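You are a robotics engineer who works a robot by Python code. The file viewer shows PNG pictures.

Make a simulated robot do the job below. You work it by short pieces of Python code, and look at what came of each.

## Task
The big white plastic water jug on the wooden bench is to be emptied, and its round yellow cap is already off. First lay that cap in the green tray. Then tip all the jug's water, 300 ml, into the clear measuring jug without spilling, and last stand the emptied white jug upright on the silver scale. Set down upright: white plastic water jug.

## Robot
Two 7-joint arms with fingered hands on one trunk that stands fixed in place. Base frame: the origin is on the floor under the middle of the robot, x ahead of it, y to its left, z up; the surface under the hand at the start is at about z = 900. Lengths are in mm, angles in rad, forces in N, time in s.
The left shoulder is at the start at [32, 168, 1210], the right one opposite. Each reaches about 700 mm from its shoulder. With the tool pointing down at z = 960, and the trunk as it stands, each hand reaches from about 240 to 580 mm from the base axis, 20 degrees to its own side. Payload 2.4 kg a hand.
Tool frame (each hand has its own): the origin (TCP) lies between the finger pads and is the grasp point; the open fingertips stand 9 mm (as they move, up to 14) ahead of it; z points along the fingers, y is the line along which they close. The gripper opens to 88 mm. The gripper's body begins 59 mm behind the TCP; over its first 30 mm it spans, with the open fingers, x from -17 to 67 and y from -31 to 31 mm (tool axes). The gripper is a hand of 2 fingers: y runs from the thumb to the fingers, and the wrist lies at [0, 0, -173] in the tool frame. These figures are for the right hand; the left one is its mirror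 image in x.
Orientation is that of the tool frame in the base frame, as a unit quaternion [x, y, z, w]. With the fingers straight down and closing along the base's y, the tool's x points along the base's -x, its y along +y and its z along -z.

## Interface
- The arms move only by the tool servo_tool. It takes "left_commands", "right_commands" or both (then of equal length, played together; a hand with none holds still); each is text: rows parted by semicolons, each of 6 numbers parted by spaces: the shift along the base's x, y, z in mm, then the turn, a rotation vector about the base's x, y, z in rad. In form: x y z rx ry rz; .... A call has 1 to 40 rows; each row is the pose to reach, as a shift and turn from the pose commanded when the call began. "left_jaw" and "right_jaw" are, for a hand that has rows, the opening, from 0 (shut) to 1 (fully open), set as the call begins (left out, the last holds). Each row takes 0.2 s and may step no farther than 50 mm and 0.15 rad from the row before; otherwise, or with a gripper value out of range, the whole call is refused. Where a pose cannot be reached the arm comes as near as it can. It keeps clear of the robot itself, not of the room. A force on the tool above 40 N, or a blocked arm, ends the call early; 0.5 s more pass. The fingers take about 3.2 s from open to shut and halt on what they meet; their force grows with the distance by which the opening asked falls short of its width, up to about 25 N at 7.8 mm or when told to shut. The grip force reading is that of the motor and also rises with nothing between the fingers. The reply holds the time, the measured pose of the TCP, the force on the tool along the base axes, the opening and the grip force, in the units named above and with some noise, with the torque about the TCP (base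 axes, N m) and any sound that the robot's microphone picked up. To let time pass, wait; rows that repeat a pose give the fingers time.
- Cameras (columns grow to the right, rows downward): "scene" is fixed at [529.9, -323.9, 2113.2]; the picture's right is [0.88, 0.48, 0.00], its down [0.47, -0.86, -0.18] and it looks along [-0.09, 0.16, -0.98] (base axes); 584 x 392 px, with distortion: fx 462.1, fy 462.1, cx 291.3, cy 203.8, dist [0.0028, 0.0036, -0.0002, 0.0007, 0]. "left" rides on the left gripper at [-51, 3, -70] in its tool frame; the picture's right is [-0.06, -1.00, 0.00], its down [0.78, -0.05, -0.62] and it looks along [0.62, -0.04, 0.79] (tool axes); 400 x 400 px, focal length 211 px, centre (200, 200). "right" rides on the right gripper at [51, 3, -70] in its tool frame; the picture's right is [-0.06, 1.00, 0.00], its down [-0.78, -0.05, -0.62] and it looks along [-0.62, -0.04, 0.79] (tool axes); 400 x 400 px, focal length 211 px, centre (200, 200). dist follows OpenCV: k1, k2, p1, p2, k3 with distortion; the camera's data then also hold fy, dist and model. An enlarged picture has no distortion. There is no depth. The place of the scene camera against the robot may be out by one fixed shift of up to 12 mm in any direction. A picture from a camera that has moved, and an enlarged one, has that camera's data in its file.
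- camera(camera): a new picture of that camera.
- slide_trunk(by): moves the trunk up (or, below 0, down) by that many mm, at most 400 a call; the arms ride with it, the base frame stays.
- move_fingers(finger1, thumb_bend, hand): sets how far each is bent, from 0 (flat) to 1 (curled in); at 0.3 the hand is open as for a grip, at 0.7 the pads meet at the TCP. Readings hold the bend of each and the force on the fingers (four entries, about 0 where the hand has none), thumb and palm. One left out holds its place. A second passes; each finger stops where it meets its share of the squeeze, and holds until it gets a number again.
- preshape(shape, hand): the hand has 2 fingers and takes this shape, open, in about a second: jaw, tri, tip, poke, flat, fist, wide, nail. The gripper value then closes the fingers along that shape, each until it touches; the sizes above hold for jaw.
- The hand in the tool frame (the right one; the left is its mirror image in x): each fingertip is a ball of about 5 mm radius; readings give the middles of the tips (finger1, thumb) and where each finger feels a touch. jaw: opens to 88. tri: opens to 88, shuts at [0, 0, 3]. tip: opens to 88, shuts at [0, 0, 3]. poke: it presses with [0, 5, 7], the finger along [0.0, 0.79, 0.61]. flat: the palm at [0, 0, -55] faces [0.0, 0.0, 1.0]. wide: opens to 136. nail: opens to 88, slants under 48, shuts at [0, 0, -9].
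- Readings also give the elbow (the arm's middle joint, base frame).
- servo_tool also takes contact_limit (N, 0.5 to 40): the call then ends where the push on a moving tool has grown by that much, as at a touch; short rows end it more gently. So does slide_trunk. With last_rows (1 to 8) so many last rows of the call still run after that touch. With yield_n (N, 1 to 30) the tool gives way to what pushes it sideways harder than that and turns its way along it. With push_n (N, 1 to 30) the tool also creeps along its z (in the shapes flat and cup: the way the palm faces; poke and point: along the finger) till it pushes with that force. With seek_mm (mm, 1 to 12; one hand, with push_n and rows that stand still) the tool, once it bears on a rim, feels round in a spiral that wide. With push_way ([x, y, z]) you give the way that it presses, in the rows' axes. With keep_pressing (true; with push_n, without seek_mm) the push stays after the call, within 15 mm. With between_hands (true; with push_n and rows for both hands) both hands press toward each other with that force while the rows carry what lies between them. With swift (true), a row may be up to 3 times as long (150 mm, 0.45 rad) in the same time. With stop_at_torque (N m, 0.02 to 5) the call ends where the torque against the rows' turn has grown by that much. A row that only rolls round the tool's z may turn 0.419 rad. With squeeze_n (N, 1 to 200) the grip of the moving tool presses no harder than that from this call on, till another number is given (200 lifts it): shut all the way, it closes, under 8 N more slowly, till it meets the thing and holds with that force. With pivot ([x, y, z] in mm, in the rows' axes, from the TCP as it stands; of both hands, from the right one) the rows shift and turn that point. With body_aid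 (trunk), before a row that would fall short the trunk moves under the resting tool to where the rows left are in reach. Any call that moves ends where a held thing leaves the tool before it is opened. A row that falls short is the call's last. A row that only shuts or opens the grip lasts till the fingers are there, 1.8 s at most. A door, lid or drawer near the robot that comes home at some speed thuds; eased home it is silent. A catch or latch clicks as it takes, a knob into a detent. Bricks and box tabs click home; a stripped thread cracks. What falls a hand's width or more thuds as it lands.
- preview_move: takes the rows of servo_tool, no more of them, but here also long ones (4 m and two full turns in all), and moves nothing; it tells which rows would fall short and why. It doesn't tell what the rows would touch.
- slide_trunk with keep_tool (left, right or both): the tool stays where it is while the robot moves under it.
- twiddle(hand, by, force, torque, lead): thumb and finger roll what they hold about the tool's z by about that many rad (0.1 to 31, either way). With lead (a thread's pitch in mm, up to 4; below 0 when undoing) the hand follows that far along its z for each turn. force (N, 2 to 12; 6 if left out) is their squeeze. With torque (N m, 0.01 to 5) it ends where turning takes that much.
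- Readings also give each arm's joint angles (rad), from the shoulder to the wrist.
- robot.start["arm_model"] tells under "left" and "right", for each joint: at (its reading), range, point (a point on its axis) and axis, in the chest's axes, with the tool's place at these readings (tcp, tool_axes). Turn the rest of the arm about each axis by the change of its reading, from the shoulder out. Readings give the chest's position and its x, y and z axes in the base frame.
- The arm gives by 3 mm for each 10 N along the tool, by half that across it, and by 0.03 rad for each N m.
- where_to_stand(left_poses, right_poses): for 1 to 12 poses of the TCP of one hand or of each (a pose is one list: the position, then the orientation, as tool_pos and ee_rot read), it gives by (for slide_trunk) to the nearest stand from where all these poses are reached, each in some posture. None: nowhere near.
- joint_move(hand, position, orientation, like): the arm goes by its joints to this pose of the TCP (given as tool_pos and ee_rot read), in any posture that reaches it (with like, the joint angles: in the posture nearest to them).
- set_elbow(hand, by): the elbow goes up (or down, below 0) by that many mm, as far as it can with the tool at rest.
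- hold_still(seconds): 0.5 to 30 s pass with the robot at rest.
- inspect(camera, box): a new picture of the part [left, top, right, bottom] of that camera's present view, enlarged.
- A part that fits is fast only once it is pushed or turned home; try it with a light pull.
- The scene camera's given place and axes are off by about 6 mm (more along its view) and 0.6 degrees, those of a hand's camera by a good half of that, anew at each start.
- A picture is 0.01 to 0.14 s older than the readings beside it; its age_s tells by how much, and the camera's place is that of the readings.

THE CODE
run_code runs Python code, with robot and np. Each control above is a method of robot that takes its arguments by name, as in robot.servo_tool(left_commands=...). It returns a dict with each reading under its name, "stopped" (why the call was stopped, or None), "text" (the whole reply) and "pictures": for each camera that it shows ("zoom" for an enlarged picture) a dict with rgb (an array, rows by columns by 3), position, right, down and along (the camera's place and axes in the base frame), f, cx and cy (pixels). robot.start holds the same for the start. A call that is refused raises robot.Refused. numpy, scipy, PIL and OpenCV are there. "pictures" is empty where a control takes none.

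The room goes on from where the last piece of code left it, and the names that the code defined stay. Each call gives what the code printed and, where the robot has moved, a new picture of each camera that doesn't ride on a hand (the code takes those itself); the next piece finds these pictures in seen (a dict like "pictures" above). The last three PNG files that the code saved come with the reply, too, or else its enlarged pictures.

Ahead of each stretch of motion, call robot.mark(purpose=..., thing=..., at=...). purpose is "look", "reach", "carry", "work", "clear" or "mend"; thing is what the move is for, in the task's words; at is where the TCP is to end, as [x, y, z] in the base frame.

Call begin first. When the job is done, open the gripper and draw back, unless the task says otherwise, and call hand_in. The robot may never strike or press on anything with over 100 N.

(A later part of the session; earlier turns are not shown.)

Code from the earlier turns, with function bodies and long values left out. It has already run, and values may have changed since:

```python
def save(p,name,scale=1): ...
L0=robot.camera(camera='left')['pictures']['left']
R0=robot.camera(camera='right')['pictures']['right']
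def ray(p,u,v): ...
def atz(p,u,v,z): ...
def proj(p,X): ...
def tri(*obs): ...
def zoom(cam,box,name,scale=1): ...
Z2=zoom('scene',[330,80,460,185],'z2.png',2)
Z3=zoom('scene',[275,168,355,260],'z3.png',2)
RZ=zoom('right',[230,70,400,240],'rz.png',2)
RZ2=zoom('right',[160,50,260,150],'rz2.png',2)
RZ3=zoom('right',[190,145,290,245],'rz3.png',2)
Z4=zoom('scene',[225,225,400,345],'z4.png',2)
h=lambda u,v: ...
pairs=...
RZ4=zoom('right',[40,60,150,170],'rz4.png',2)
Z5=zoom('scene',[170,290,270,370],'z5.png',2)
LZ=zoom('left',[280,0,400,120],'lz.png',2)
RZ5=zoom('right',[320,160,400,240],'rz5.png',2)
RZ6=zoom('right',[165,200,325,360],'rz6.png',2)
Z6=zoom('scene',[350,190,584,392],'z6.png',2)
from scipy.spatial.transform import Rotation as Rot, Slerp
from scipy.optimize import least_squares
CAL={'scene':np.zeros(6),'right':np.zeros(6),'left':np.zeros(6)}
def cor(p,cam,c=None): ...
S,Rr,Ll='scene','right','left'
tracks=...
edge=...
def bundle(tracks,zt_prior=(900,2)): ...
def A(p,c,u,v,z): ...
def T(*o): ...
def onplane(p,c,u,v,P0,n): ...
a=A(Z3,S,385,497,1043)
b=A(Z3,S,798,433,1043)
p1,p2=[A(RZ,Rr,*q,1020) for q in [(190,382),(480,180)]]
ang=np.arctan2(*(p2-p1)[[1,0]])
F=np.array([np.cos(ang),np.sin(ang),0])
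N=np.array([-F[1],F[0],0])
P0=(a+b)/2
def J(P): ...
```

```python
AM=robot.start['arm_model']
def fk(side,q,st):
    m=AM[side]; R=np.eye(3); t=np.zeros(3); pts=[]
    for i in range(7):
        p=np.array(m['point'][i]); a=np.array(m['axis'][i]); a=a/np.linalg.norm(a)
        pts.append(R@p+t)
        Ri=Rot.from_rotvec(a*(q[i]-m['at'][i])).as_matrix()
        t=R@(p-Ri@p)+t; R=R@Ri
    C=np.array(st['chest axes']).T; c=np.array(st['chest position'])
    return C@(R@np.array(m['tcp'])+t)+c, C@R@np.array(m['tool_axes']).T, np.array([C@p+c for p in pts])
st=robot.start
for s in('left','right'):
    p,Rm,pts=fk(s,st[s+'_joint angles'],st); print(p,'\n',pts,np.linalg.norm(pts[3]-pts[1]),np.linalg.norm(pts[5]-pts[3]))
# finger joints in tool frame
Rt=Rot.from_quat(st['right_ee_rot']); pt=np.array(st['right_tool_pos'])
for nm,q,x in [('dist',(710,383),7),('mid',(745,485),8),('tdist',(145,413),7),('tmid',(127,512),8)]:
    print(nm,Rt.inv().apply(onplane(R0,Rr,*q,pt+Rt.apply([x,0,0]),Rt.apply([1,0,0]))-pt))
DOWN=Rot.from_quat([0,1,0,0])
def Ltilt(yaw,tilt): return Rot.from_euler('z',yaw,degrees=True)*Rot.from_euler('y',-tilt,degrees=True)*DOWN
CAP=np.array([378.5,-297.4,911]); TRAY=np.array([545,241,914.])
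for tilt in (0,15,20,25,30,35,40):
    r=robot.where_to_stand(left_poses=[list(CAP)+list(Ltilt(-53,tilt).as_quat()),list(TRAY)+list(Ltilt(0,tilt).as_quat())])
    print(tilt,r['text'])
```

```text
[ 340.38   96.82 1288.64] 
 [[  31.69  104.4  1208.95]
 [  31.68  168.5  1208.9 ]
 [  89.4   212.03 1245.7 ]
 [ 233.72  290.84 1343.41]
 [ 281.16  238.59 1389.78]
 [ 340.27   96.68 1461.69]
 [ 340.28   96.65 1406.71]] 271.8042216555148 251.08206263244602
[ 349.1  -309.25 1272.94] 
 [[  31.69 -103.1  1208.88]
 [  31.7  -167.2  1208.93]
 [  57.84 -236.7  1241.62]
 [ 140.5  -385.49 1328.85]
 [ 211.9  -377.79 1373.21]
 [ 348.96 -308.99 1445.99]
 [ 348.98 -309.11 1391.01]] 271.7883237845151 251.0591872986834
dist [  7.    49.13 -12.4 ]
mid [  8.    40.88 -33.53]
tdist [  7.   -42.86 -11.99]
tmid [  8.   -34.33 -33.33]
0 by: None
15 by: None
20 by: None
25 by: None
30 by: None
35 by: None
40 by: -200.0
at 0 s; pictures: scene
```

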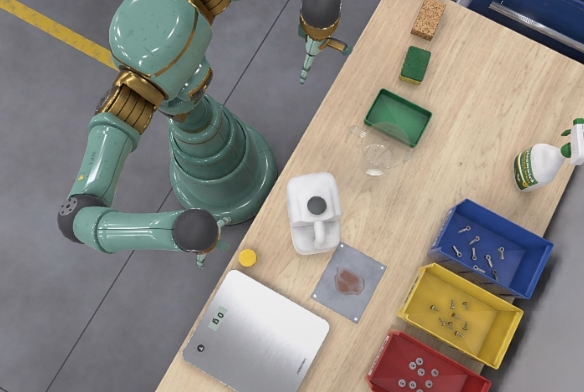

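```python
def wts(side,poses):
    r=robot.where_to_stand(**{side+'_poses':[[float(x) for x in list(p)+list(R.as_quat())] for p,R in poses]}); return r.get('by')
print('left cap')
for yaw in (-40,-53,-65,-80):
    print(yaw,[(t,wts('left',[(CAP,Ltilt(yaw,t))])) for t in (20,30,35,40,45,50,60)])
print('left tray',[(t,wts('left',[(TRAY,Ltilt(0,t))])) for t in (0,10,20,30,40,45,50)])
print('right tray')
for yaw in (30,40,55):
    print(yaw,[(t,wts('right',[([510,235,915],Ltilt(yaw,t)*Rot.from_euler('z',np.pi))])) for t in (30,40,50,60,70)])
def row(p0,R0_,p,R): return ' '.join('%.4f'%x for x in np.r_[np.array(p)-p0,(R*R0_.inv()).as_rotvec()])
CMD={s:[np.array(st[s+'_tool_pos']),Rot.from_quat(st[s+'_ee_rot'])] for s in('left','right')}
def rows(side,poses,start=None):
    p0,R0_=start or CMD[side]; return '; '.join(row(p0,R0_,p,R) for p,R in poses)
r=robot.preview_move(left_commands=rows('left',[(np.array([300,-100,1150]),Ltilt(-30,20)),(CAP+[0,0,80],Ltilt(-53,40)),(CAP,Ltilt(-53,40))]))
print(r)
```

```text
left cap
-40 [(20, None), (30, None), (35, None), (40, None), (45, None), (50, -200.0), (60, -200.0)]
-53 [(20, None), (30, None), (35, None), (40, -200.0), (45, -200.0), (50, -200.0), (60, -200.0)]
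-65 [(20, None), (30, None), (35, -200.0), (40, -200.0), (45, -200.0), (50, -200.0), (60, -200.0)]
-80 [(20, None), (30, None), (35, -200.0), (40, -200.0), (45, -200.0), (50, -200.0), (60, -200.0)]
left tray [(0, None), (10, -200.0), (20, -200.0), (30, -200.0), (40, -100.0), (45, -100.0), (50, -100.0)]
right tray
30 [(30, None), (40, None), (50, -100.0), (60, -200.0), (70, -200.0)]
40 [(30, None), (40, None), (50, -100.0), (60, -200.0), (70, -200.0)]
55 [(30, None), (40, None), (50, -200.0), (60, -200.0), (70, -200.0)]
{'stopped': None, 'text': 'left hand would fall short: row 3 (row 3: joint 2 at its end (1 is at the shoulder); short by 39.0 mm and 0.0 rad; the last pose is in reach with the trunk moved by -50.0 mm; with body_aid the robot looks for a place from which the rows are in reach)\nleft fingertips at the last pose, as now bent (base frame): [[417.0, -269.0, 910.0], [338.0, -328.0, 910.0]]', 'left hand would fall short': 'row 3 (row 3: joint 2 at its end (1 is at the shoulder); short by 39.0 mm and 0.0 rad; the last pose is in reach with the trunk moved by -50.0 mm; with body_aid the robot looks for a place from which the rows are in reach)', 'left fingertips at the last pose, as now bent (base frame)': [[417.0, -269.0, 910.0], [338.0, -328.0, 910.0]], 'pictures': {}}
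at 0 s; pictures: scene
```

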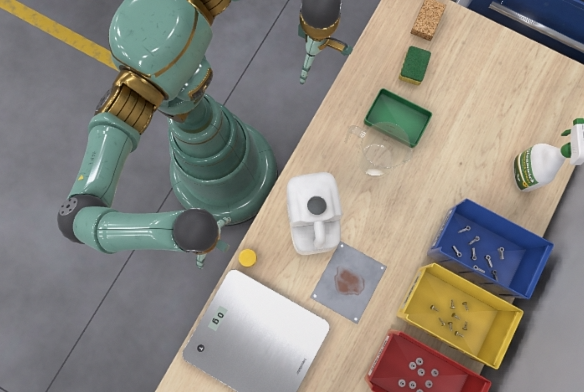

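```python
def stz(dz):
    return {'chest axes':st['chest axes'],'chest position':np.array(st['chest position'])+[0,0,dz]}
def ik(side,p,R,q0,s,w=0.3,elz=None):
    lo,hi=np.array(AM[side]['range']).T
    def f(q):
        P,Rm,pts=fk(side,q,s)
        r=np.r_[P-p,200*(Rot.from_matrix(Rm)*R.inv()).as_rotvec(),w*(q-q0)]
        if elz is not None: r=np.r_[r,0.02*(pts[3][2]-elz)]
        return r
    o=least_squares(f,np.clip(q0,lo+1e-3,hi-1e-3),bounds=(lo,hi),max_nfev=60)
    return o.x,np.linalg.norm(o.fun[:6]),fk(side,o.x,s)[2]
for dz in (-100,-150,-200):
  for yaw,t in [(-60,45),(-65,50),(-70,50),(-60,55),(-70,55)]:
    q=np.array(st['left_joint angles'])
    for p,R in [(np.array([300,-100,1050]),Ltilt(-30,25)),(CAP+[0,0,2],Ltilt(yaw,t))]:
        q,e,pts=ik('left',p,R,q,stz(dz))
    print(dz,yaw,t,q,round(e,1),pts[3],pts[5])
ZV=np.array([0,0,1.])
def Rjug(yaw,th):
    # yaw: heading of tool z (deg); th: tilt of jug (deg)
    z=np.array([np.cos(np.radians(yaw)),np.sin(np.radians(yaw)),0]); 
    return Rot.from_matrix(np.stack([ZV,np.cross(z,ZV),z],1))*Rot.from_euler('z',-th,degrees=True)
G=P0-50*F; G[2]=1075; print(G)
rng=np.random.default_rng(0)
lo,hi=np.array(AM['right']['range']).T
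for dz in (-100,):
  for elz in (950,1050,1150,1230):
    sols=[]
    for k in range(10):
        q,e,pts=ik('right',G,Rjug(37.7,0),rng.uniform(lo,hi),stz(dz),w=0.01,elz=elz)
        if e<1 and not any(np.abs(q-x).max()<0.2 for x in sols): sols.append(q); print(dz,elz,q,pts[3])
```

```text
-100 -60 45 [ 1.53 -0.34 -1.76  1.16 -2.09  0.72 -0.84] 0.0 [ 275.63   51.91 1081.22] [ 317.32 -191.39 1035.33]
-100 -65 50 [ 1.52 -0.29 -1.79  1.21 -2.13  0.59 -0.86] 0.0 [ 280.86   64.5  1077.86] [ 322.48 -177.22 1024.2 ]
-100 -70 50 [ 1.51 -0.28 -1.79  1.18 -1.97  0.54 -1.08] 0.0 [ 281.87   67.29 1076.84] [ 333.16 -172.79 1024.19]
-100 -60 55 [ 1.49 -0.28 -1.81  1.27 -2.43  0.61 -0.54] 0.0 [ 281.38   68.04 1071.12] [ 307.63 -174.62 1012.24]
-100 -70 55 [ 1.51 -0.25 -1.83  1.23 -2.14  0.43 -0.9 ] 0.0 [ 284.49   74.56 1075.3 ] [ 330.02 -164.16 1012.22]
-150 -60 45 [ 1.67 -0.33 -1.72  1.2  -1.95  0.77 -0.86] 0.0 [ 278.28   54.54 1067.46] [ 317.31 -191.39 1035.33]
-150 -65 50 [ 1.64 -0.28 -1.73  1.26 -2.01  0.65 -0.9 ] 0.0 [ 284.38   68.43 1059.5 ] [ 322.48 -177.22 1024.2 ]
-150 -70 50 [ 1.61 -0.26 -1.69  1.23 -1.89  0.63 -1.11] 0.0 [ 285.73   72.12 1052.64] [ 333.15 -172.79 1024.19]
-150 -60 55 [ 1.62 -0.26 -1.75  1.33 -2.29  0.66 -0.59] 0.0 [ 285.68   71.86 1054.73] [ 307.63 -174.62 1012.24]
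-150 -70 55 [ 1.6  -0.23 -1.73  1.29 -2.03  0.53 -0.97] 0.0 [ 288.71   80.62 1049.86] [ 330.02 -164.16 1012.21]
-200 -60 45 [ 1.77 -0.32 -1.64  1.2  -1.83  0.83 -0.92] 0.0 [ 276.47   56.14 1045.37] [ 317.31 -191.39 1035.33]
-200 -65 50 [ 1.73 -0.27 -1.64  1.27 -1.89  0.73 -0.96] 0.0 [ 283.74   70.56 1036.27] [ 322.47 -177.22 1024.19]
-200 -70 50 [ 1.7  -0.25 -1.61  1.24 -1.8   0.71 -1.15] 0.0 [ 285.68   73.73 1028.24] [ 333.15 -172.79 1024.18]
-200 -60 55 [ 1.73 -0.25 -1.67  1.35 -2.14  0.72 -0.67] 0.0 [ 285.54   74.58 1033.56] [ 307.63 -174.61 1012.23]
-200 -70 55 [ 1.69 -0.22 -1.64  1.3  -1.91  0.62 -1.04] 0.0 [ 289.29   83.28 1024.64] [ 330.02 -164.16 1012.21]
[ 524.34 -187.71 1075.  ]
-100 950 [ 1.36  1.16 -1.37  1.73  0.03  0.09  3.  ] [ 162.07 -404.05 1080.81]
-100 950 [ 0.91 -0.22  0.74  1.73 -2.38  1.62 -2.54] [ 248.38 -125.95  950.  ]
-100 950 [ 1.89 -0.4   2.05  1.73 -0.33 -1.86 -0.42] [ 284.01  -84.1  1166.52]
-100 950 [-1.15  2.04  0.96  1.73  1.38  0.32  1.87] [ 170.33 -398.06 1145.64]
-100 950 [ 0.65  0.69 -0.18  1.73 -1.7   0.69 -2.06] [ 173.84 -335.85  950.  ]
-100 950 [-1.15  2.04  0.96  1.73 -1.76 -0.31 -1.27] [ 170.31 -398.07 1145.65]
-100 950 [ 1.42  1.16 -1.43  1.73 -2.86 -0.1  -0.37] [ 162.4  -404.4  1085.82]
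-100 950 [ 0.65  0.69 -0.18  1.73  1.44 -0.69  1.08] [ 173.78 -335.9   950.  ]
-100 1050 [ 1.09  1.11 -0.99  1.73 -1.03  0.17 -2.31] [ 160.94 -398.96 1049.99]
-100 1050 [ 1.42  1.16 -1.43  1.73 -2.86 -0.1  -0.37] [ 162.41 -404.41 1085.99]
-100 1050 [-1.15  2.04  0.96  1.73 -1.76 -0.31 -1.27] [ 170.32 -398.06 1145.66]
-100 1050 [ 1.15 -0.4   1.09  1.73  0.48 -1.8   0.34] [ 268.4   -84.06 1004.22]
-100 1050 [ 1.89 -0.4   2.05  1.73  2.81  1.86  2.72] [ 283.99  -84.09 1166.63]
-100 1050 [ 1.09  1.11 -0.99  1.73  2.11 -0.17  0.83] [ 160.92 -398.97 1049.99]
-100 1050 [ 1.37  1.16 -1.37  1.73  0.04  0.09  3.  ] [ 162.08 -404.06 1080.99]
-100 1150 [ 1.3   1.15 -1.28  1.73 -0.3   0.1  -2.96] [ 161.67 -403.4  1074.29]
-100 1150 [-1.12  2.05  0.91  1.73  1.41  0.34  1.86] [ 171.22 -396.79 1150.  ]
-100 1150 [ 1.31  1.15 -1.29  1.73  2.86 -0.1   0.15] [ 161.68 -403.48 1074.86]
-100 1150 [ 1.89 -0.4   2.05  1.73  2.81  1.86  2.72] [ 283.92  -84.08 1166.89]
-100 1150 [-1.12  2.05  0.91  1.73 -1.73 -0.33 -1.28] [ 171.19 -396.8  1150.  ]
-100 1230 [ 2.09  1.06 -2.33  1.73  1.46  0.38  1.84] [ 173.21 -393.71 1159.38]
-100 1230 [ 2.16 -0.19  2.44  1.73 -0.68 -1.69 -0.73] [ 272.6  -132.71 1230.  ]
-100 1230 [ 1.31  1.15 -1.29  1.73  2.86 -0.1   0.16] [ 161.69 -403.49 1075.  ]
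-100 1230 [ 2.24  0.97 -2.57  1.73  1.58  0.51  1.82] [ 180.02 -381.63 1185.7 ]
-100 1230 [ 2.24  0.97 -2.57  1.73 -1.57 -0.51 -1.32] [ 180.01 -381.61 1185.78]
-100 1230 [ 1.31  1.15 -1.29  1.73 -0.26  0.1  -3.  ] [ 161.73 -403.52 1075.33]
-100 1230 [ 2.16 -0.19  2.44  1.73  2.46  1.69  2.41] [ 272.61 -132.82 1230.01]
at 0 s; pictures: none, as the robot has not moved
```

```python
from scipy.interpolate import PchipInterpolator, CubicSpline
from scipy.spatial.transform import RotationSpline
def path(wps,vmax=36,wmax=0.11,nmin=3,ramp=3):
    P=np.array([w[0] for w in wps],float); Rs=Rot.concatenate([w[1] for w in wps])
    d=[max(np.linalg.norm(P[i+1]-P[i])/vmax,(Rs[i+1]*Rs[i].inv()).magnitude()/wmax,1e-3) for i in range(len(P)-1)]
    s=np.r_[0,np.cumsum(d)]
    fp=PchipInterpolator(s,P); 
    rv=np.array([(R*Rs[0].inv()).as_rotvec() for R in Rs]); fr0=PchipInterpolator(s,rv)
    fr=lambda u: Rot.from_rotvec(fr0(u))*Rs[0]
    u=np.linspace(0,s[-1],400); pp=fp(u); rr=fr(u)
    c=np.r_[0,np.cumsum(np.maximum(np.linalg.norm(np.diff(pp,axis=0),axis=1)/vmax,(rr[1:]*rr[:-1].inv()).magnitude()/wmax)+1e-9)]
    n=nmin
    while True:
        k=np.arange(n); v=np.minimum(1,np.minimum(k+1,n-k)/(ramp+1))
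        if v.sum()>=c[-1]: break
        n+=1
    uu=np.interp(np.cumsum(v)/v.sum()*c[-1],c,u)
    return [(fp(x),fr(x)) for x in uu]
def sdbox(p,c,hf,ax=None):
    d=p-c
    if ax is not None: d=d@ax
    q=np.abs(d)-hf; return np.linalg.norm(np.maximum(q,0),axis=-1)+np.minimum(q.max(-1),0)
def sdcyl(p,c,r,z0,z1):
    q=np.stack([np.linalg.norm(p[...,:2]-c,axis=-1)-r,np.abs(p[...,2]-(z0+z1)/2)-(z1-z0)/2],-1)
    return np.linalg.norm(np.maximum(q,0),axis=-1)+np.minimum(q.max(-1),0)
JAX=np.stack([F,N,ZV],1)
def JP(f,n,z): return np.r_[(P0+f*F+n*N)[:2],z]
MJ=np.array([550.,104.])
OBS={'jug':lambda p:np.minimum(np.minimum(sdbox(p,JP(20,0,971),np.array([84,58.5,72])-15,JAX)-15,sdbox(p,JP(51,0,1020),np.array([53,58.5,115])-3,JAX)-3),sdcyl(p,JP(20,0,0)[:2],24,1100,1160)),
 'mj':lambda p:np.minimum(sdcyl(p,MJ,61,900,1048),sdbox(p,np.array([535,104,1000]),np.array([92,13,48]))),
 'table':lambda p:sdbox(p,np.array([700,0,880]),np.array([360,1000,20.6])),
 'scale':lambda p:sdbox(p,np.array([505,-462,910]),np.array([149,125,10])),
 'bins':lambda p:sdbox(p,np.array([885,-170,962]),np.array([132,265,62])),
 'sponges':lambda p:sdbox(p,np.array([530,470,920]),np.array([50,150,25])),
 'traywall':lambda p:np.maximum(sdbox(p,np.array([547,239,916]),np.array([80,55,16])),-sdbox(p,np.array([547,239,1003]),np.array([76,51,100])))}
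def handsph(side,p,R,op=49):
    m=1 if side=='right' else -1
    L=[([0,s*op,3],6) for s in(1,-1)]+[([0,s*op,-12],7) for s in(1,-1)]+[([0,s*(20+op*.4),-33],9) for s in(1,-1)]+[([0,s*16,-72],19) for s in(1,-1)]+[([m*51,0,-78],18),([m*28,0,-80],12),([0,0,-110],30),([0,0,-140],30),([0,0,-173],36)]
    return p+R.apply([l[0] for l in L]),np.array([l[1] for l in L],float)
def check(side,poses,q,s,op=49,skip=(),other=None,verbose=False):
    worst={}
    for i,(p,R) in enumerate(poses):
        q,e,pts=ik(side,p,R,np.array(q),s)
        C,r=handsph(side,p,R,op)
        t=np.linspace(0,1,8)[:,None]
        C=np.r_[C,pts[3]+t*(pts[5]-pts[3]),pts[1]+t*(pts[3]-pts[1])]; r=np.r_[r,np.linspace(42,34,8),[42]*8]
        ds={k:(f(C)-r) for k,f in OBS.items() if k not in skip}
        if other is not None:
            C2,r2=other; ds['other']=(np.linalg.norm(C[:,None]-C2[None],axis=-1)-r[:,None]-r2[None]).min(1)
        for k,d in ds.items():
            if k not in worst or d.min()<worst[k][0]: worst[k]=(round(float(d.min()),1),i,int(d.argmin()))
        if verbose or e>1: print(i,p,q,round(e,1),pts[3])
    print(worst); return q
RC=Ltilt(-62,50); CAP=np.array([378.5,-297.4,912.5])
zc=RC.apply([0,0,1])
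PRE=CAP-45*zc+[0,0,25]
p_start=CMD['left'][0]+[0,0,-100]
pa=path([(p_start,CMD['left'][1]),(np.array([318,-85,1085]),Ltilt(-32,27)),(PRE,RC)])
print(len(pa),PRE)
oth=handsph('right',CMD['right'][0]+[0,0,-100],CMD['right'][1])
q=check('left',pa,st['left_joint angles'],stz(-100),other=oth,verbose=True)
q=check('left',path([(PRE,RC),(CAP,RC)]),q,stz(-100),op=38,other=oth)
RT=Ltilt(0,50); TRAY=np.array([545,240,916.])
pb=path([(CAP,RC),(CAP+[-12,22,55],RC),(np.array([318,-90,1005]),Ltilt(-50,50)),(np.array([355,150,1015]),Ltilt(-22,50)),(np.array([450,238,1000]),Ltilt(-5,50)),(TRAY+[-12,0,45],RT)])
print(len(pb))
q=check('left',pb,q,stz(-100),op=29,other=oth,verbose=True)
q=check('left',[(TRAY,RT)],q,stz(-100),op=38,verbose=True)
```

```text
16 [ 362.32 -266.96  966.43]
0 [ 342.85   89.51 1184.81] [ 2.18  0.55 -1.4   1.59 -1.06  1.99 -0.4 ] 0.0 [ 236.3   287.23 1242.74]
1 [ 338.68   77.2  1178.27] [ 2.17  0.54 -1.39  1.64 -1.08  1.94 -0.39] 0.0 [ 238.06  284.86 1242.12]
2 [ 333.24   58.38 1168.11] [ 2.16  0.52 -1.38  1.72 -1.11  1.88 -0.38] 0.0 [ 241.48  279.85 1241.06]
3 [ 327.45   32.64 1153.88] [ 2.14  0.49 -1.37  1.81 -1.17  1.79 -0.36] 0.0 [ 247.28  270.67 1239.12]
4 [ 323.19    6.17 1138.89] [ 2.12  0.44 -1.37  1.87 -1.24  1.71 -0.35] 0.0 [ 254.12  258.88 1236.31]
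5 [ 320.31  -21.08 1123.12] [ 2.09  0.38 -1.38  1.93 -1.33  1.63 -0.34] 0.0 [ 261.57  244.69 1232.28]
6 [ 318.65  -49.19 1106.53] [ 2.06  0.32 -1.4   1.96 -1.43  1.55 -0.33] 0.0 [ 269.2   228.28 1226.74]
7 [ 318.02  -78.28 1089.07] [ 2.03  0.25 -1.44  1.98 -1.54  1.47 -0.33] 0.0 [ 276.54  209.8  1219.43]
8 [ 318.93 -108.17 1070.77] [ 1.99  0.18 -1.48  1.97 -1.66  1.39 -0.34] 0.0 [ 283.17  190.25 1209.69]
9 [ 322.66 -138.04 1052.  ] [ 1.94  0.11 -1.52  1.95 -1.79  1.3  -0.36] 0.0 [ 288.94  171.9  1196.57]
10 [ 328.74 -167.49 1033.04] [ 1.89  0.05 -1.57  1.89 -1.91  1.2  -0.4 ] 0.0 [ 293.51  155.06 1180.6 ]
11 [ 336.69 -196.45 1014.03] [ 1.82 -0.01 -1.62  1.82 -2.02  1.09 -0.45] 0.0 [ 296.55  139.31 1162.45]
12 [ 346.12 -224.95  994.99] [ 1.76 -0.06 -1.66  1.71 -2.11  0.97 -0.52] 0.0 [ 297.62  123.85 1142.92]
13 [ 353.96 -246.06  980.71] [ 1.7  -0.11 -1.69  1.62 -2.16  0.87 -0.58] 0.0 [ 296.81  111.77 1127.91]
14 [ 359.48 -260.02  971.19] [ 1.67 -0.14 -1.71  1.54 -2.18  0.79 -0.63] 0.0 [ 295.35  103.16 1117.99]
15 [ 362.32 -266.96  966.43] [ 1.65 -0.16 -1.72  1.5  -2.19  0.75 -0.66] 0.0 [ 294.3   98.6 1113.1]
{'jug': (23.5, 9, 0), 'mj': (120.3, 15, 13), 'table': (57.9, 15, 0), 'scale': (66.7, 15, 1), 'bins': (340.3, 15, 0), 'sponges': (290.2, 13, 13), 'traywall': (222.4, 15, 13), 'other': (76.1, 12, 8)}
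{'jug': (43.7, 4, 18), 'mj': (119.2, 1, 13), 'table': (4.0, 4, 0), 'scale': (16.1, 4, 1), 'bins': (333.9, 4, 0), 'sponges': (293.4, 0, 13), 'traywall': (220.8, 1, 13), 'other': (97.2, 0, 8)}
24
0 [ 377.07 -295.54  920.88] [ 1.54 -0.29 -1.78  1.25 -2.19  0.64 -0.75] 0.0 [ 281.72   65.09 1083.32]
1 [ 374.22 -291.07  937.45] [ 1.58 -0.27 -1.76  1.31 -2.18  0.67 -0.73] 0.0 [ 285.13   71.53 1093.78]
2 [ 369.1  -281.12  960.95] [ 1.64 -0.22 -1.72  1.4  -2.16  0.72 -0.71] 0.0 [ 289.92   83.75 1108.89]
3 [ 357.62 -254.02  978.44] [ 1.68 -0.11 -1.7   1.59 -2.19  0.79 -0.63] 0.0 [ 297.17  111.53 1120.89]
4 [ 346.05 -222.55  987.7 ] [ 1.7  -0.   -1.68  1.77 -2.24  0.87 -0.53] 0.0 [ 301.42  140.5  1127.06]
5 [ 335.65 -189.96  994.04] [ 1.71  0.1  -1.66  1.94 -2.29  0.94 -0.44] 0.0 [ 302.55  168.86 1131.21]
6 [ 326.89 -156.62  998.74] [ 1.72  0.21 -1.65  2.09 -2.31  1.01 -0.37] 0.0 [ 300.75  197.23 1134.36]
7 [ 320.5  -122.61 1002.34] [ 1.73  0.32 -1.65  2.23 -2.33  1.07 -0.32] 0.0 [ 295.75  226.45 1136.81]
8 [ 318.    -88.04 1005.14] [ 1.74  0.43 -1.65  2.34 -2.34  1.1  -0.29] 0.0 [ 286.8   257.41 1138.55]
9 [ 319.01  -53.34 1007.45] [ 1.75  0.56 -1.65  2.43 -2.33  1.11 -0.28] 0.0 [ 273.18  289.38 1139.5 ]
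10 [ 321.57  -18.69 1009.47] [ 1.77  0.7  -1.65  2.5  -2.32  1.12 -0.29] 0.0 [ 254.63  320.9  1139.55]
11 [ 325.49   15.84 1011.23] [ 1.22  0.74 -1.07  2.51 -2.26  1.42 -0.65] 8.4 [ 235.8   332.85 1036.93]
12 [ 330.71   50.22 1012.71] [ 0.89  0.67 -0.66  2.51 -2.25  1.63 -0.88] 14.7 [212.12 322.2  975.98]
13 [ 337.27   84.37 1013.89] [ 0.78  0.72 -0.49  2.51 -2.22  1.65 -0.94] 16.6 [191.48 336.79 967.51]
14 [ 345.39  118.2  1014.7 ] [ 0.7   0.83 -0.39  2.51 -2.19  1.6  -0.95] 14.4 [168.03 360.67 973.52]
15 [ 355.53  151.48 1015.  ] [ 0.62  0.95 -0.3   2.51 -2.19  1.52 -0.93] 8.0 [142.35 384.03 985.81]
16 [ 372.49  181.7  1013.49] [ 0.54  1.01 -0.23  2.48 -2.23  1.47 -0.92] 0.0 [124.76 394.6  990.3 ]
17 [ 395.28  207.75 1010.3 ] [ 0.52  1.02 -0.22  2.38 -2.26  1.44 -0.95] 0.0 [122.27 396.42 991.85]
18 [ 422.57  228.71 1005.66] [ 0.56  1.   -0.25  2.26 -2.31  1.42 -0.98] 0.0 [130.15 391.71 989.17]
19 [454.87 238.23 998.76] [ 0.65  0.92 -0.32  2.12 -2.39  1.42 -1.  ] 0.0 [149.41 378.26 982.45]
20 [487.14 239.4  985.91] [ 0.71  0.83 -0.4   1.98 -2.48  1.39 -1.03] 0.0 [168.91 361.28 975.28]
21 [510.25 239.85 973.79] [ 0.75  0.77 -0.44  1.86 -2.53  1.34 -1.05] 0.0 [181.17 348.95 971.27]
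22 [525.43 239.98 965.29] [ 0.78  0.73 -0.46  1.78 -2.56  1.31 -1.07] 0.0 [189.   340.67 969.42]
23 [533. 240. 961.] [ 0.79  0.72 -0.47  1.74 -2.57  1.29 -1.08] 0.0 [192.92 336.48 968.79]
{'jug': (34.7, 7, 0), 'mj': (41.0, 23, 1), 'table': (12.3, 0, 0), 'scale': (20.0, 0, 1), 'bins': (240.7, 23, 1), 'sponges': (46.9, 23, 0), 'traywall': (21.1, 23, 0), 'other': (83.3, 3, 8)}
0 [545. 240. 916.] [ 0.73  0.68 -0.5   1.64 -2.63  1.15 -1.1 ] 0.0 [188.65 327.5  954.21]
{'jug': (230.8, 0, 5), 'mj': (31.0, 0, 3), 'table': (7.5, 0, 0), 'scale': (532.0, 0, 3), 'bins': (225.9, 0, 1), 'sponges': (35.0, 0, 2), 'traywall': (5.0, 0, 2)}
at 0 s; pictures: none, as the robot has not moved
```

```python
LAST=[robot.start]
def brief(r,side):
    print('stop',r['stopped'],'t',r['clock'],'chest',r['chest position'])
    print({k[len(side)+1:]:r[k] for k in r if k.startswith(side+'_')})
    for k in r:
        if not k.startswith(('left_','right_')) and k not in('stopped','text','clock','pictures','chest position','chest axes','trunk travel left (down, up)'): print(k,r[k])
def go(side,poses,jaw=None,**kw):
    a={side+'_commands':rows(side,poses)}
    if jaw is not None: a[side+'_jaw']=jaw
    r=robot.servo_tool(**a,**kw); LAST[0]=r
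    if r['stopped'] is None: CMD[side]=[np.array(poses[-1][0],float),poses[-1][1]]
    else: CMD[side]=[np.array(r[side+'_tool_pos']),Rot.from_quat(r[side+'_ee_rot'])]
    brief(r,side)
    print('err',np.array(r[side+'_tool_pos'])-poses[-1][0],np.degrees((Rot.from_quat(r[side+'_ee_rot'])*poses[-1][1].inv()).as_rotvec()))
    return r
robot.mark(purpose='reach',thing='round yellow cap',at=[float(x) for x in CAP])
r=robot.slide_trunk(by=-100); print(r['text'])
for s in('left','right'): CMD[s][0]=CMD[s][0]+[0,0,-100]
print(CMD['left'][0],CMD['right'][0])
if r['stopped'] is None and np.linalg.norm(CMD['left'][0]-r['left_tool_pos'])<4:
    pa=path([tuple(CMD['left']),(np.array([310,-85,1085]),Ltilt(-34,27)),(PRE,RC)])
    pv=robot.preview_move(left_commands=rows('left',pa+[(CAP,RC)])); print(pv['text'])
    check('left',pa,r['left_joint angles'],r,op=43,other=oth)
```

```text
clock: 1.8
left_tool_pos: [343.6, 95.7, 1190.1]
left_ee_rot: [0.0, 1.0, 0.0, -0.001]
left_contact_force: [0.3, -0.2, 0.5]
left_torque: [0.02, 0.02, 0.02]
left_gripper_width: 87.8
left_grasp_force: 0.1
left_shape: jaw
left_bend: [0.3, 0.3]
left_finger forces: [0.0, 0.0, 0.0, 0.1, 0.0, 0.1]
left_fingertips: [[0.2, 48.5, 2.6], [0.4, -50.5, 2.9]]
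left_joint angles: [2.238, 0.583, -1.382, 1.621, -1.018, 2.012, -0.358]
left_elbow: [241.8, 292.9, 1242.6]
right_tool_pos: [353.5, -310.8, 1171.9]
right_ee_rot: [0.0, 1.0, -0.001, -0.001]
right_contact_force: [0.5, -0.5, 0.3]
right_torque: [0.01, -0.01, -0.02]
right_gripper_width: 87.8
right_grasp_force: 0.1
right_shape: jaw
right_bend: [0.3, 0.3]
right_finger forces: [0.0, 0.1, 0.0, 0.0, 0.0, 0.0]
right_fingertips: [[-0.4, 49.1, 3.9], [0.2, -50.3, 2.7]]
right_joint angles: [2.613, 1.051, -1.981, 1.531, -1.129, 2.014, 2.053]
right_elbow: [145.2, -388.1, 1227.9]
trunk travel left (down, up): [-339.0, 511.0]
chest position: [27.3, -0.4, 1110.0]
chest axes: [[0.9955, 0.0001, -0.0952], [0.0, 1.0, 0.0007], [0.0952, -0.0007, 0.9955]]
[ 345.1   95.6 1188. ] [ 352.7 -311.1 1172.9]
every row is in reach
left fingertips at the last pose, as now bent (base frame): [[421.0, -275.0, 912.0], [334.0, -322.0, 912.0]]
{'jug': (33.6, 10, 0), 'mj': (110.6, 16, 28), 'table': (57.9, 16, 0), 'scale': (66.1, 16, 1), 'bins': (345.6, 16, 0), 'sponges': (285.6, 14, 13), 'traywall': (216.4, 16, 13), 'other': (77.1, 13, 8)}
at 2 s; pictures: scene
```

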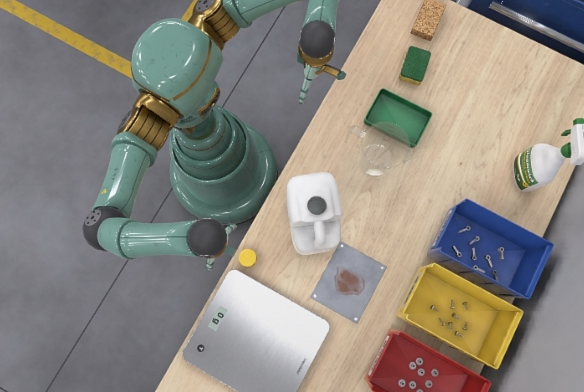

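```python
R1=robot.camera(camera='right')['pictures']['right']; save(R1,'r1.png',2)
r=go('left',pa,jaw=0.76)
L1=robot.camera(camera='left')['pictures']['left']; save(L1,'l1.png',2)
print(2*proj(cor(L1,Ll),np.array([378.5,-297.4,920.4])))
```

```text
stop None t 6.4 chest [27.0, -2.7, 1110.6]
{'tool_pos': [359.9, -264.8, 967.7], 'ee_rot': [0.466, 0.778, -0.217, 0.362], 'contact_force': [0.3, -0.6, 0.1], 'torque': [-0.02, 0.02, 0.01], 'gripper_width': 66.7, 'grasp_force': 0.1, 'shape': 'jaw', 'bend': [0.4, 0.4], 'finger forces': [0.0, 0.1, 0.0, 0.1, 0.1, 0.0], 'fingertips': [[-0.4, 37.6, 4.5], [-0.1, -38.4, 3.6]], 'joint angles': [1.763, -0.154, -1.768, 1.593, -2.225, 0.749, -0.52], 'elbow': [305.8, 102.1, 1129.8]}
left joints allow a turn about the tool's z of [3.491, -3.665]
err [-2.42  2.16  1.27] [0.07 0.05 0.15]
[394.63 307.71]
at 6 s; pictures: scene, r1.png, l1.png
```

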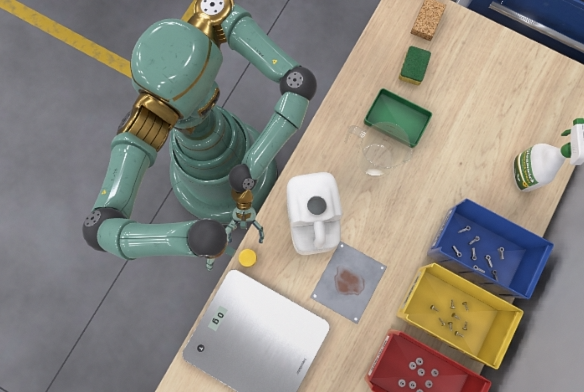

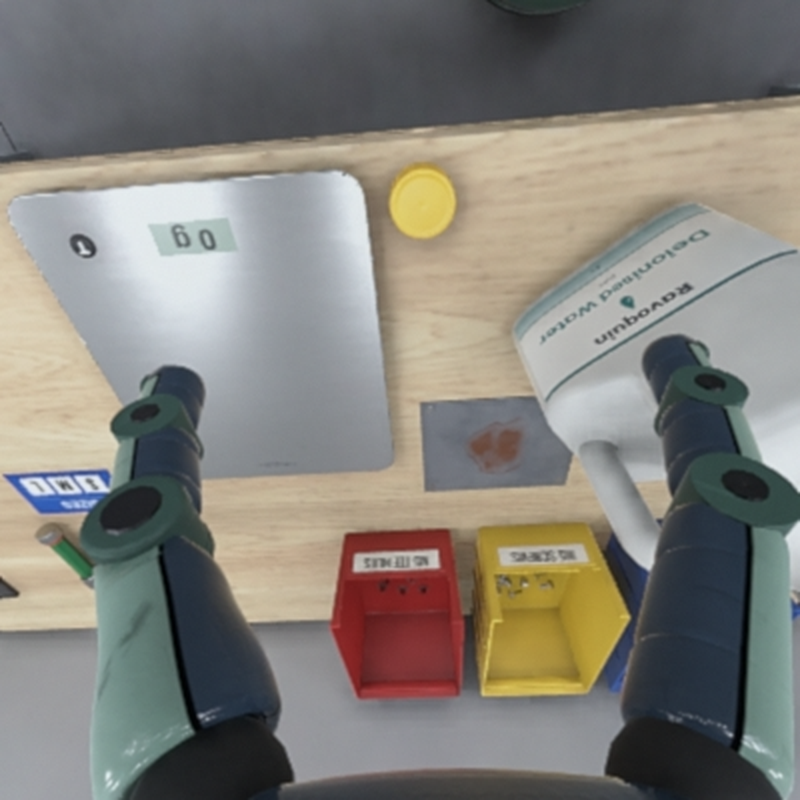

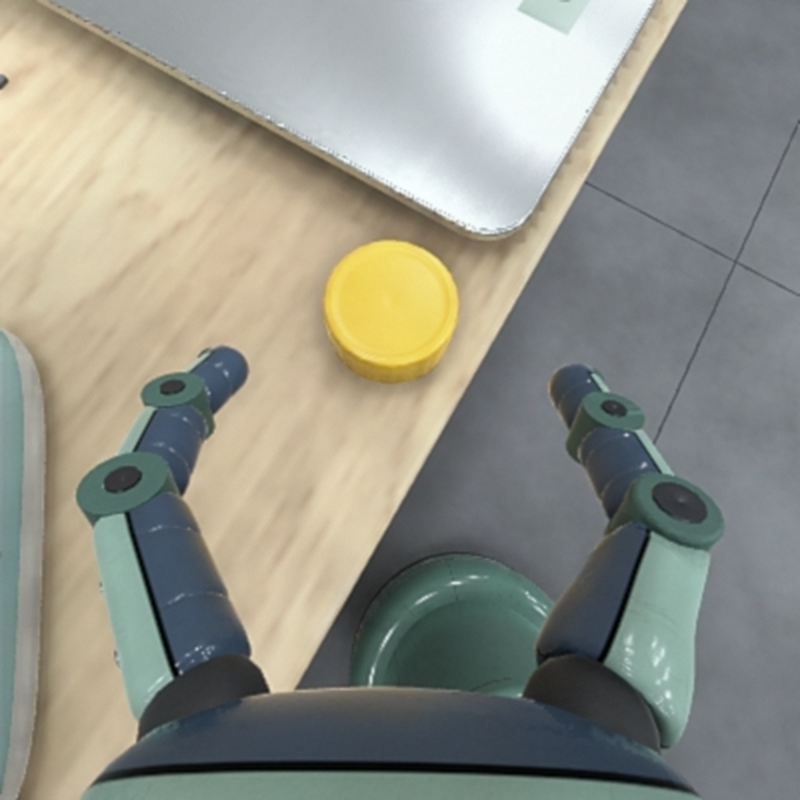

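```python
tracks[6][1].extend([(L1,Ll,391,302),(R1,Rr,422.5,203)])
tracks[7][1].extend([(L1,Ll,568,35),(R1,Rr,229,218)])
tracks[8][1].extend([(L1,Ll,517,11),(R1,Rr,237,251)])
tracks[9][1].append((R1,Rr,160,256)); tracks[10][1].append((R1,Rr,148,224)); tracks[11][1].append((R1,Rr,83,246))
tracks[3][1].append((R1,Rr,420,403)); tracks[4][1].append((R1,Rr,424,491)); tracks[5][1].append((R1,Rr,565,485))
X=bundle(tracks); print(X[6])
capc=np.r_[X[6][:2],911.0]; CAP=capc-4*zc; print(CAP)
CMD['left'][0]=np.array(r['left_tool_pos'])
ps=path([tuple(CMD['left']),(CAP,RC)],vmax=22,ramp=2)
r=go('left',ps)
L2=robot.camera(camera='left')['pictures']['left']; save(L2,'l2.png',2)
e=np.array(r['left_tool_pos'])-CAP
if r['stopped'] is None and np.linalg.norm(e)<3.5:
    r=go('left',[(CAP,RC)]*2,jaw=0.0,squeeze_n=10)
    L3=robot.camera(camera='left')['pictures']['left']; save(L3,'l3.png',2)
```

```text
cost 21.443587856708803 150 maxres 2.6660766995766463
scene [  1.23 -13.72 -21.66] [ 0.27 -0.36 -0.49]
right [-0.24  2.63  4.27] [ 0.49 -0.66  0.29]
left [ 1.54  1.52 -2.07] [ 0.05 -0.05 -0.06]
zt [897.77 341.3   -0.  ] {'bin': np.float64(1021.1453678700314), 'scale': np.float64(916.9263947861964)}
[ 379.33 -299.19  920.32]
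[ 377.89 -296.48  913.57]
stop None t 7.7 chest [27.0, -3.0, 1110.6]
{'tool_pos': [379.4, -297.4, 914.3], 'ee_rot': [0.466, 0.778, -0.217, 0.362], 'contact_force': [0.2, -0.4, 0.0], 'torque': [0.02, 0.02, -0.05], 'gripper_width': 66.7, 'grasp_force': 0.0, 'shape': 'jaw', 'bend': [0.4, 0.4], 'finger forces': [0.0, 0.0, 0.1, 0.0, 0.0, 0.0], 'fingertips': [[-0.4, 37.6, 4.5], [-0.1, -38.4, 3.6]], 'joint angles': [1.621, -0.297, -1.848, 1.304, -2.253, 0.627, -0.606], 'elbow': [291.6, 64.1, 1092.2]}
left joints allow a turn about the tool's z of [2.793, -4.363]
err [ 1.51 -0.92  0.73] [0.07 0.05 0.15]
stop None t 10.3 chest [27.0, -3.0, 1110.6]
{'tool_pos': [379.5, -297.2, 914.4], 'ee_rot': [0.466, 0.778, -0.217, 0.362], 'contact_force': [0.7, 0.1, -0.7], 'mean force': [0.11, 0.0, -0.17], 'torque': [0.02, -0.01, 0.02], 'gripper_width': 38.8, 'grasp_force': 9.9, 'shape': 'jaw', 'bend': [0.58, 0.47], 'finger forces': [10.3, 0.1, 0.1, 0.0, 10.3, 0.1], 'fingertips': [[-0.7, 18.8, 3.7], [0.1, -34.5, 3.4]], 'touch': [[-0.1, 16.7, 4.7], [0.4, -31.1, 1.9]], 'joint angles': [1.621, -0.297, -1.848, 1.306, -2.253, 0.628, -0.606], 'elbow': [293.1, 65.2, 1092.4]}
left joints allow a turn about the tool's z of [2.793, -4.363]
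err [ 1.61 -0.72  0.83] [0.07 0.05 0.15]
at 10 s; pictures: scene, l2.png, l3.png
```

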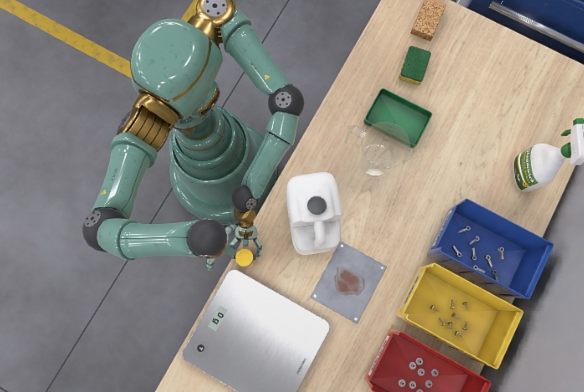

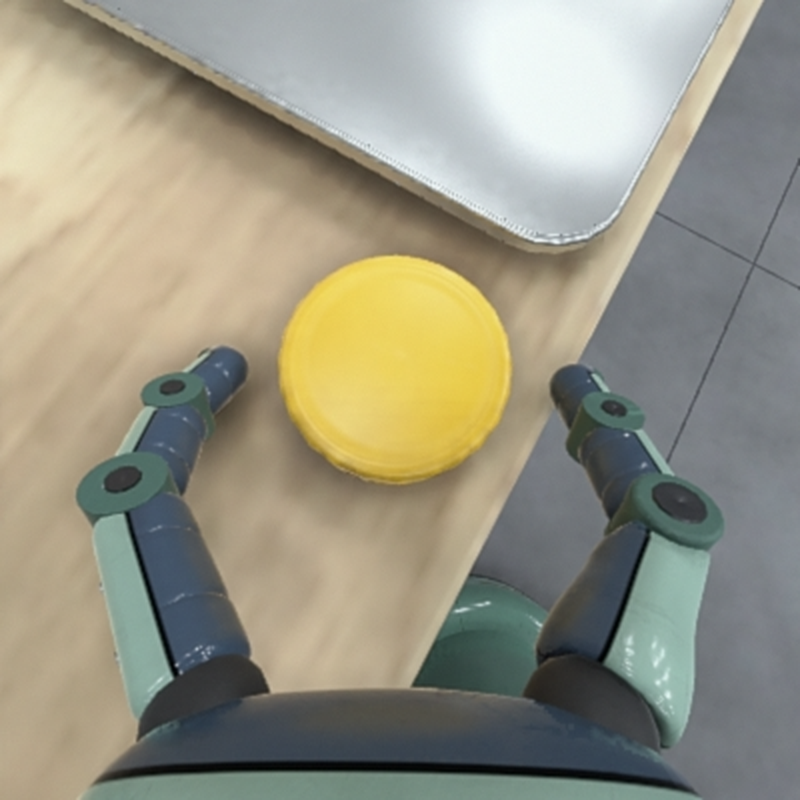

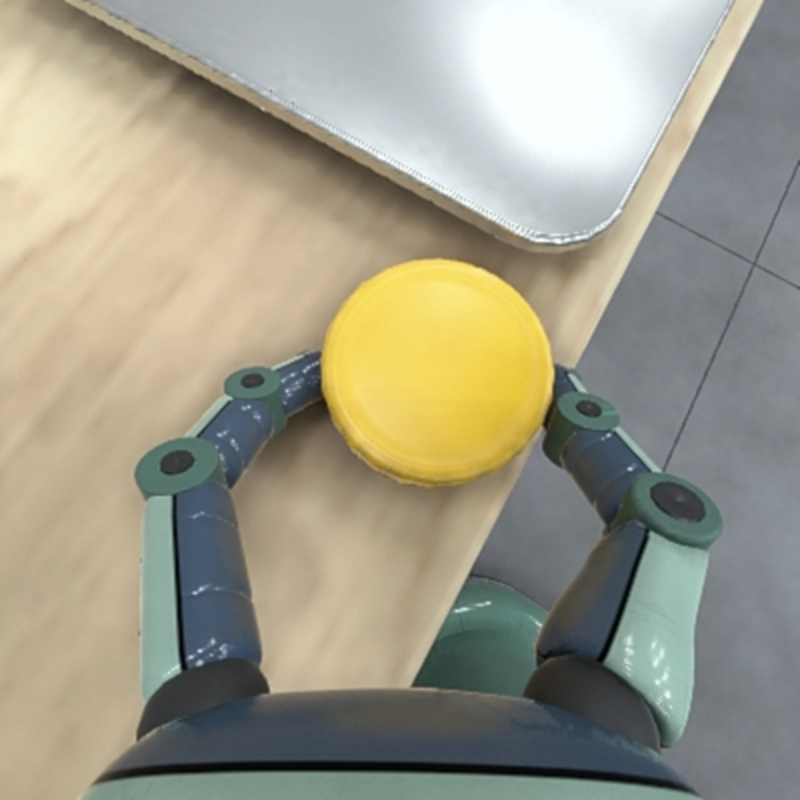

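```python
CMD['left'][0]=np.array(r['left_tool_pos'])-[1,-0.5,0.3]
c0=CMD['left'][0]
TRAY=np.array([545,239,917.])
pb=path([(c0,RC),(c0+[-12,22,55],RC),(np.array([318,-95,1000]),Ltilt(-54,42)),(np.array([372,125,1030]),Ltilt(-32,36)),(np.array([450,228,1020]),Ltilt(-9,46)),(TRAY+[-14,0,50],RT)])
print(len(pb))
q=check('left',pb,r['left_joint angles'],r,op=35,other=oth)
pv=robot.preview_move(left_commands=rows('left',pb+[(TRAY,RT)])); print(pv['text'])
```

```text
24
{'jug': (29.5, 7, 0), 'mj': (34.4, 23, 1), 'table': (13.9, 0, 0), 'scale': (19.2, 0, 1), 'bins': (239.3, 23, 1), 'sponges': (44.2, 23, 0), 'traywall': (27.1, 23, 0), 'other': (83.4, 3, 8)}
every row is in reach
left fingertips at the last pose, as now bent (base frame): [[548.0, 257.0, 914.0], [547.0, 204.0, 914.0]]
at 10 s; pictures: scene
```

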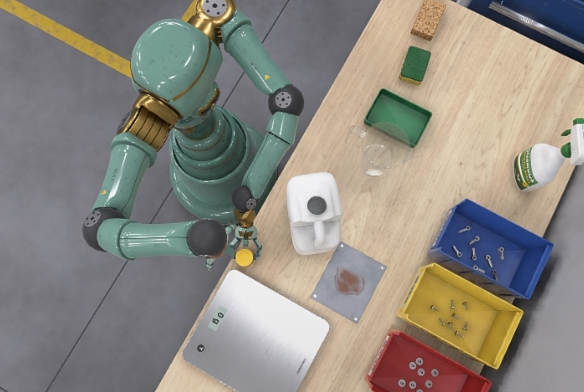

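```python
robot.mark(purpose='carry',thing='round yellow cap',at=[float(x) for x in TRAY])
r=go('left',pb)
L4=robot.camera(camera='left')['pictures']['left']; save(L4,'l4.png',2)
```

```text
stop None t 16.1 chest [27.3, -0.8, 1111.1]
{'tool_pos': [531.8, 238.9, 967.4], 'ee_rot': [0.001, 0.906, -0.002, 0.423], 'contact_force': [-0.1, 0.4, -0.3], 'torque': [0.02, 0.01, -0.04], 'gripper_width': 38.8, 'grasp_force': 9.9, 'shape': 'jaw', 'bend': [0.58, 0.47], 'finger forces': [10.3, 0.0, 0.0, 0.1, 10.3, 0.1], 'fingertips': [[-0.7, 18.8, 3.7], [0.1, -34.5, 3.4]], 'touch': [[0.3, 15.9, 4.3], [0.2, -30.8, 2.7]], 'joint angles': [1.841, 1.052, -1.909, 1.827, -2.325, 0.827, -0.426], 'elbow': [199.4, 390.7, 1125.9]}
left joints allow a turn about the tool's z of [2.967, -4.538]
err [ 0.8 -0.1  0.4] [-0.16 -0.05 -0.2 ]
at 16 s; pictures: scene, l4.png
```

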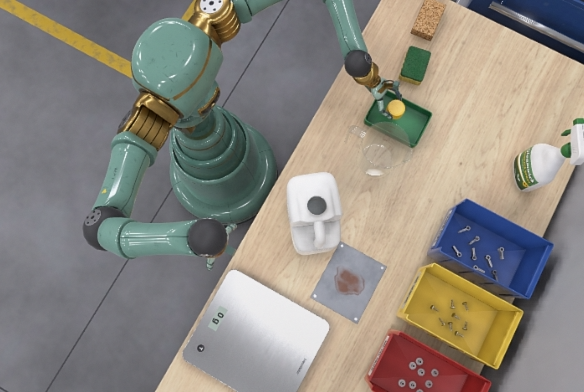

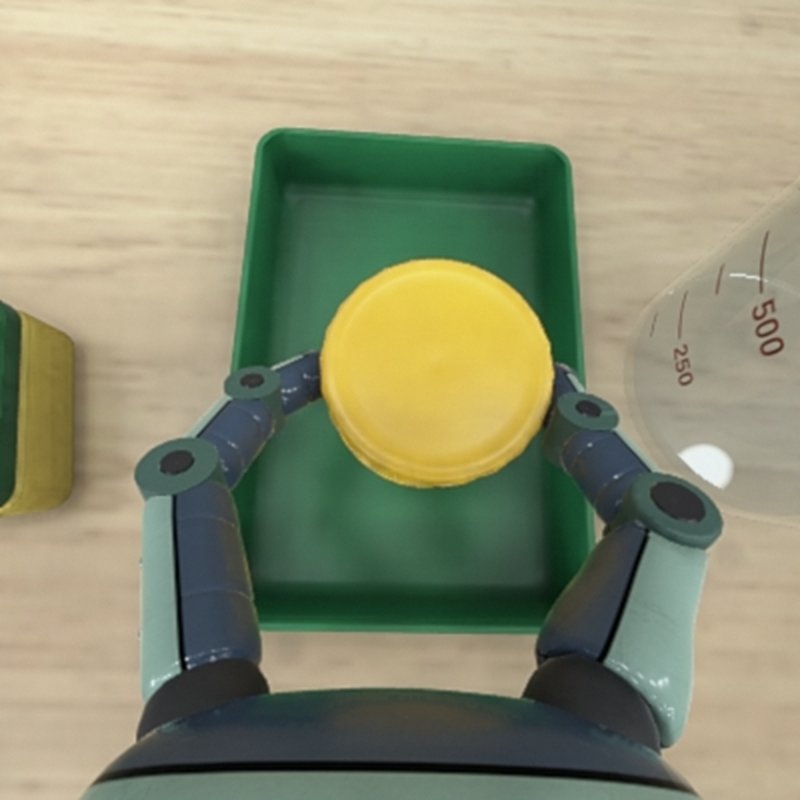

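```python
print(T((Z2,S,858,245),(L4,Ll,263,134)),T((Z2,S,738,487),(L4,Ll,565,151)))
for z in (928,935): print([A(L4,Ll,*q,z) for q in [(256,150),(233,360),(571,165),(582,360),(593,530),(400,631),(400,134)]])
print('250 mark',T((Z2,S,511,446),(L4,Ll,683,365)),'500',T((Z2,S,530,414),(L4,Ll,767,328)))
```

```text
(array([624.94, 288.59, 930.09]), [1.7476656244254618, 1.7476656244254865]) (array([626.65, 183.71, 931.01]), [1.6069361427227769, 1.6069361427228825])
[array([619.31, 289.2 , 928.  ]), array([544.62, 288.16, 928.  ]), array([622.3 , 179.55, 928.  ]), array([550.43, 179.3 , 928.  ]), array([498.47, 178.7 , 928.  ]), array([470.05, 234.31, 928.  ]), array([629.96, 240.38, 928.  ])]
[array([613.14, 286.58, 935.  ]), array([542.59, 285.6 , 935.  ]), array([615.96, 183.02, 935.  ]), array([548.08, 182.79, 935.  ]), array([499.01, 182.22, 935.  ]), array([472.17, 234.74, 935.  ]), array([623.19, 240.47, 935.  ])]
250 mark (array([547.47, 155.14, 939.62]), [0.8604193292678743, 0.860419329267991]) 500 (array([547.34, 157.3 , 969.14]), [0.9744945029088979, 0.9744945029091677])
at 16 s; pictures: none, as the robot has not moved
```

```python
TRAY=np.array([545,234.5,917.])
r=go('left',path([tuple(CMD['left']),(TRAY+[0,0,6],RT)],vmax=22,ramp=2))
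r=go('left',[(TRAY+[0,0,z],RT) for z in (4,2,1,0,-1,-2,-3)],contact_limit=2)
L5=robot.camera(camera='left')['pictures']['left']; save(L5,'l5.png',2)
```

```text
stop None t 17.5 chest [26.5, -0.0, 1108.7]
{'tool_pos': [546.3, 234.9, 922.3], 'ee_rot': [0.001, 0.906, -0.002, 0.423], 'contact_force': [1.2, 0.3, -0.6], 'torque': [-0.01, -0.01, 0.0], 'gripper_width': 38.8, 'grasp_force': 10.2, 'shape': 'jaw', 'bend': [0.58, 0.47], 'finger forces': [10.4, 0.0, 0.0, 0.0, 10.2, 0.0], 'fingertips': [[-0.7, 18.8, 3.7], [0.1, -34.5, 3.4]], 'touch': [[0.3, 15.7, 4.4], [0.0, -31.3, 1.4]], 'joint angles': [1.745, 0.969, -1.95, 1.726, -2.447, 0.744, -0.312], 'elbow': [221.3, 374.7, 1110.8]}
left joints allow a turn about the tool's z of [3.142, -4.363]
err [ 1.3  0.4 -0.7] [-0.16 -0.05 -0.2 ]
stop stopped in row 7 (left hand): the force on the tool changed by as much as was asked; the commanded pose now lies on the row's line, as far along as the tool got t 19.3 chest [26.3, -0.1, 1108.8]
{'tool_pos': [544.5, 232.9, 916.6], 'ee_rot': [0.001, 0.906, -0.002, 0.423], 'contact_force': [-0.5, 0.5, 1.6], 'torque': [0.03, 0.03, -0.01], 'gripper_width': 38.8, 'grasp_force': 10.1, 'shape': 'jaw', 'bend': [0.58, 0.47], 'finger forces': [10.3, 0.0, 0.1, 0.0, 10.3, 0.0], 'fingertips': [[-0.7, 18.8, 3.7], [0.1, -34.5, 3.4]], 'touch': [[0.1, 16.3, 3.8], [0.3, -31.1, 2.0]], 'joint angles': [1.728, 0.969, -1.946, 1.728, -2.468, 0.744, -0.298], 'elbow': [219.4, 377.9, 1110.2]}
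left joints allow a turn about the tool's z of [3.142, -4.363]
stopped in row 7 (left hand) the force on the tool changed by as much as was asked; the commanded pose now lies on the row's line, as far along as the tool got
err [-0.5 -1.6  2.6] [-0.16 -0.05 -0.2 ]
at 19 s; pictures: scene, l5.png
```

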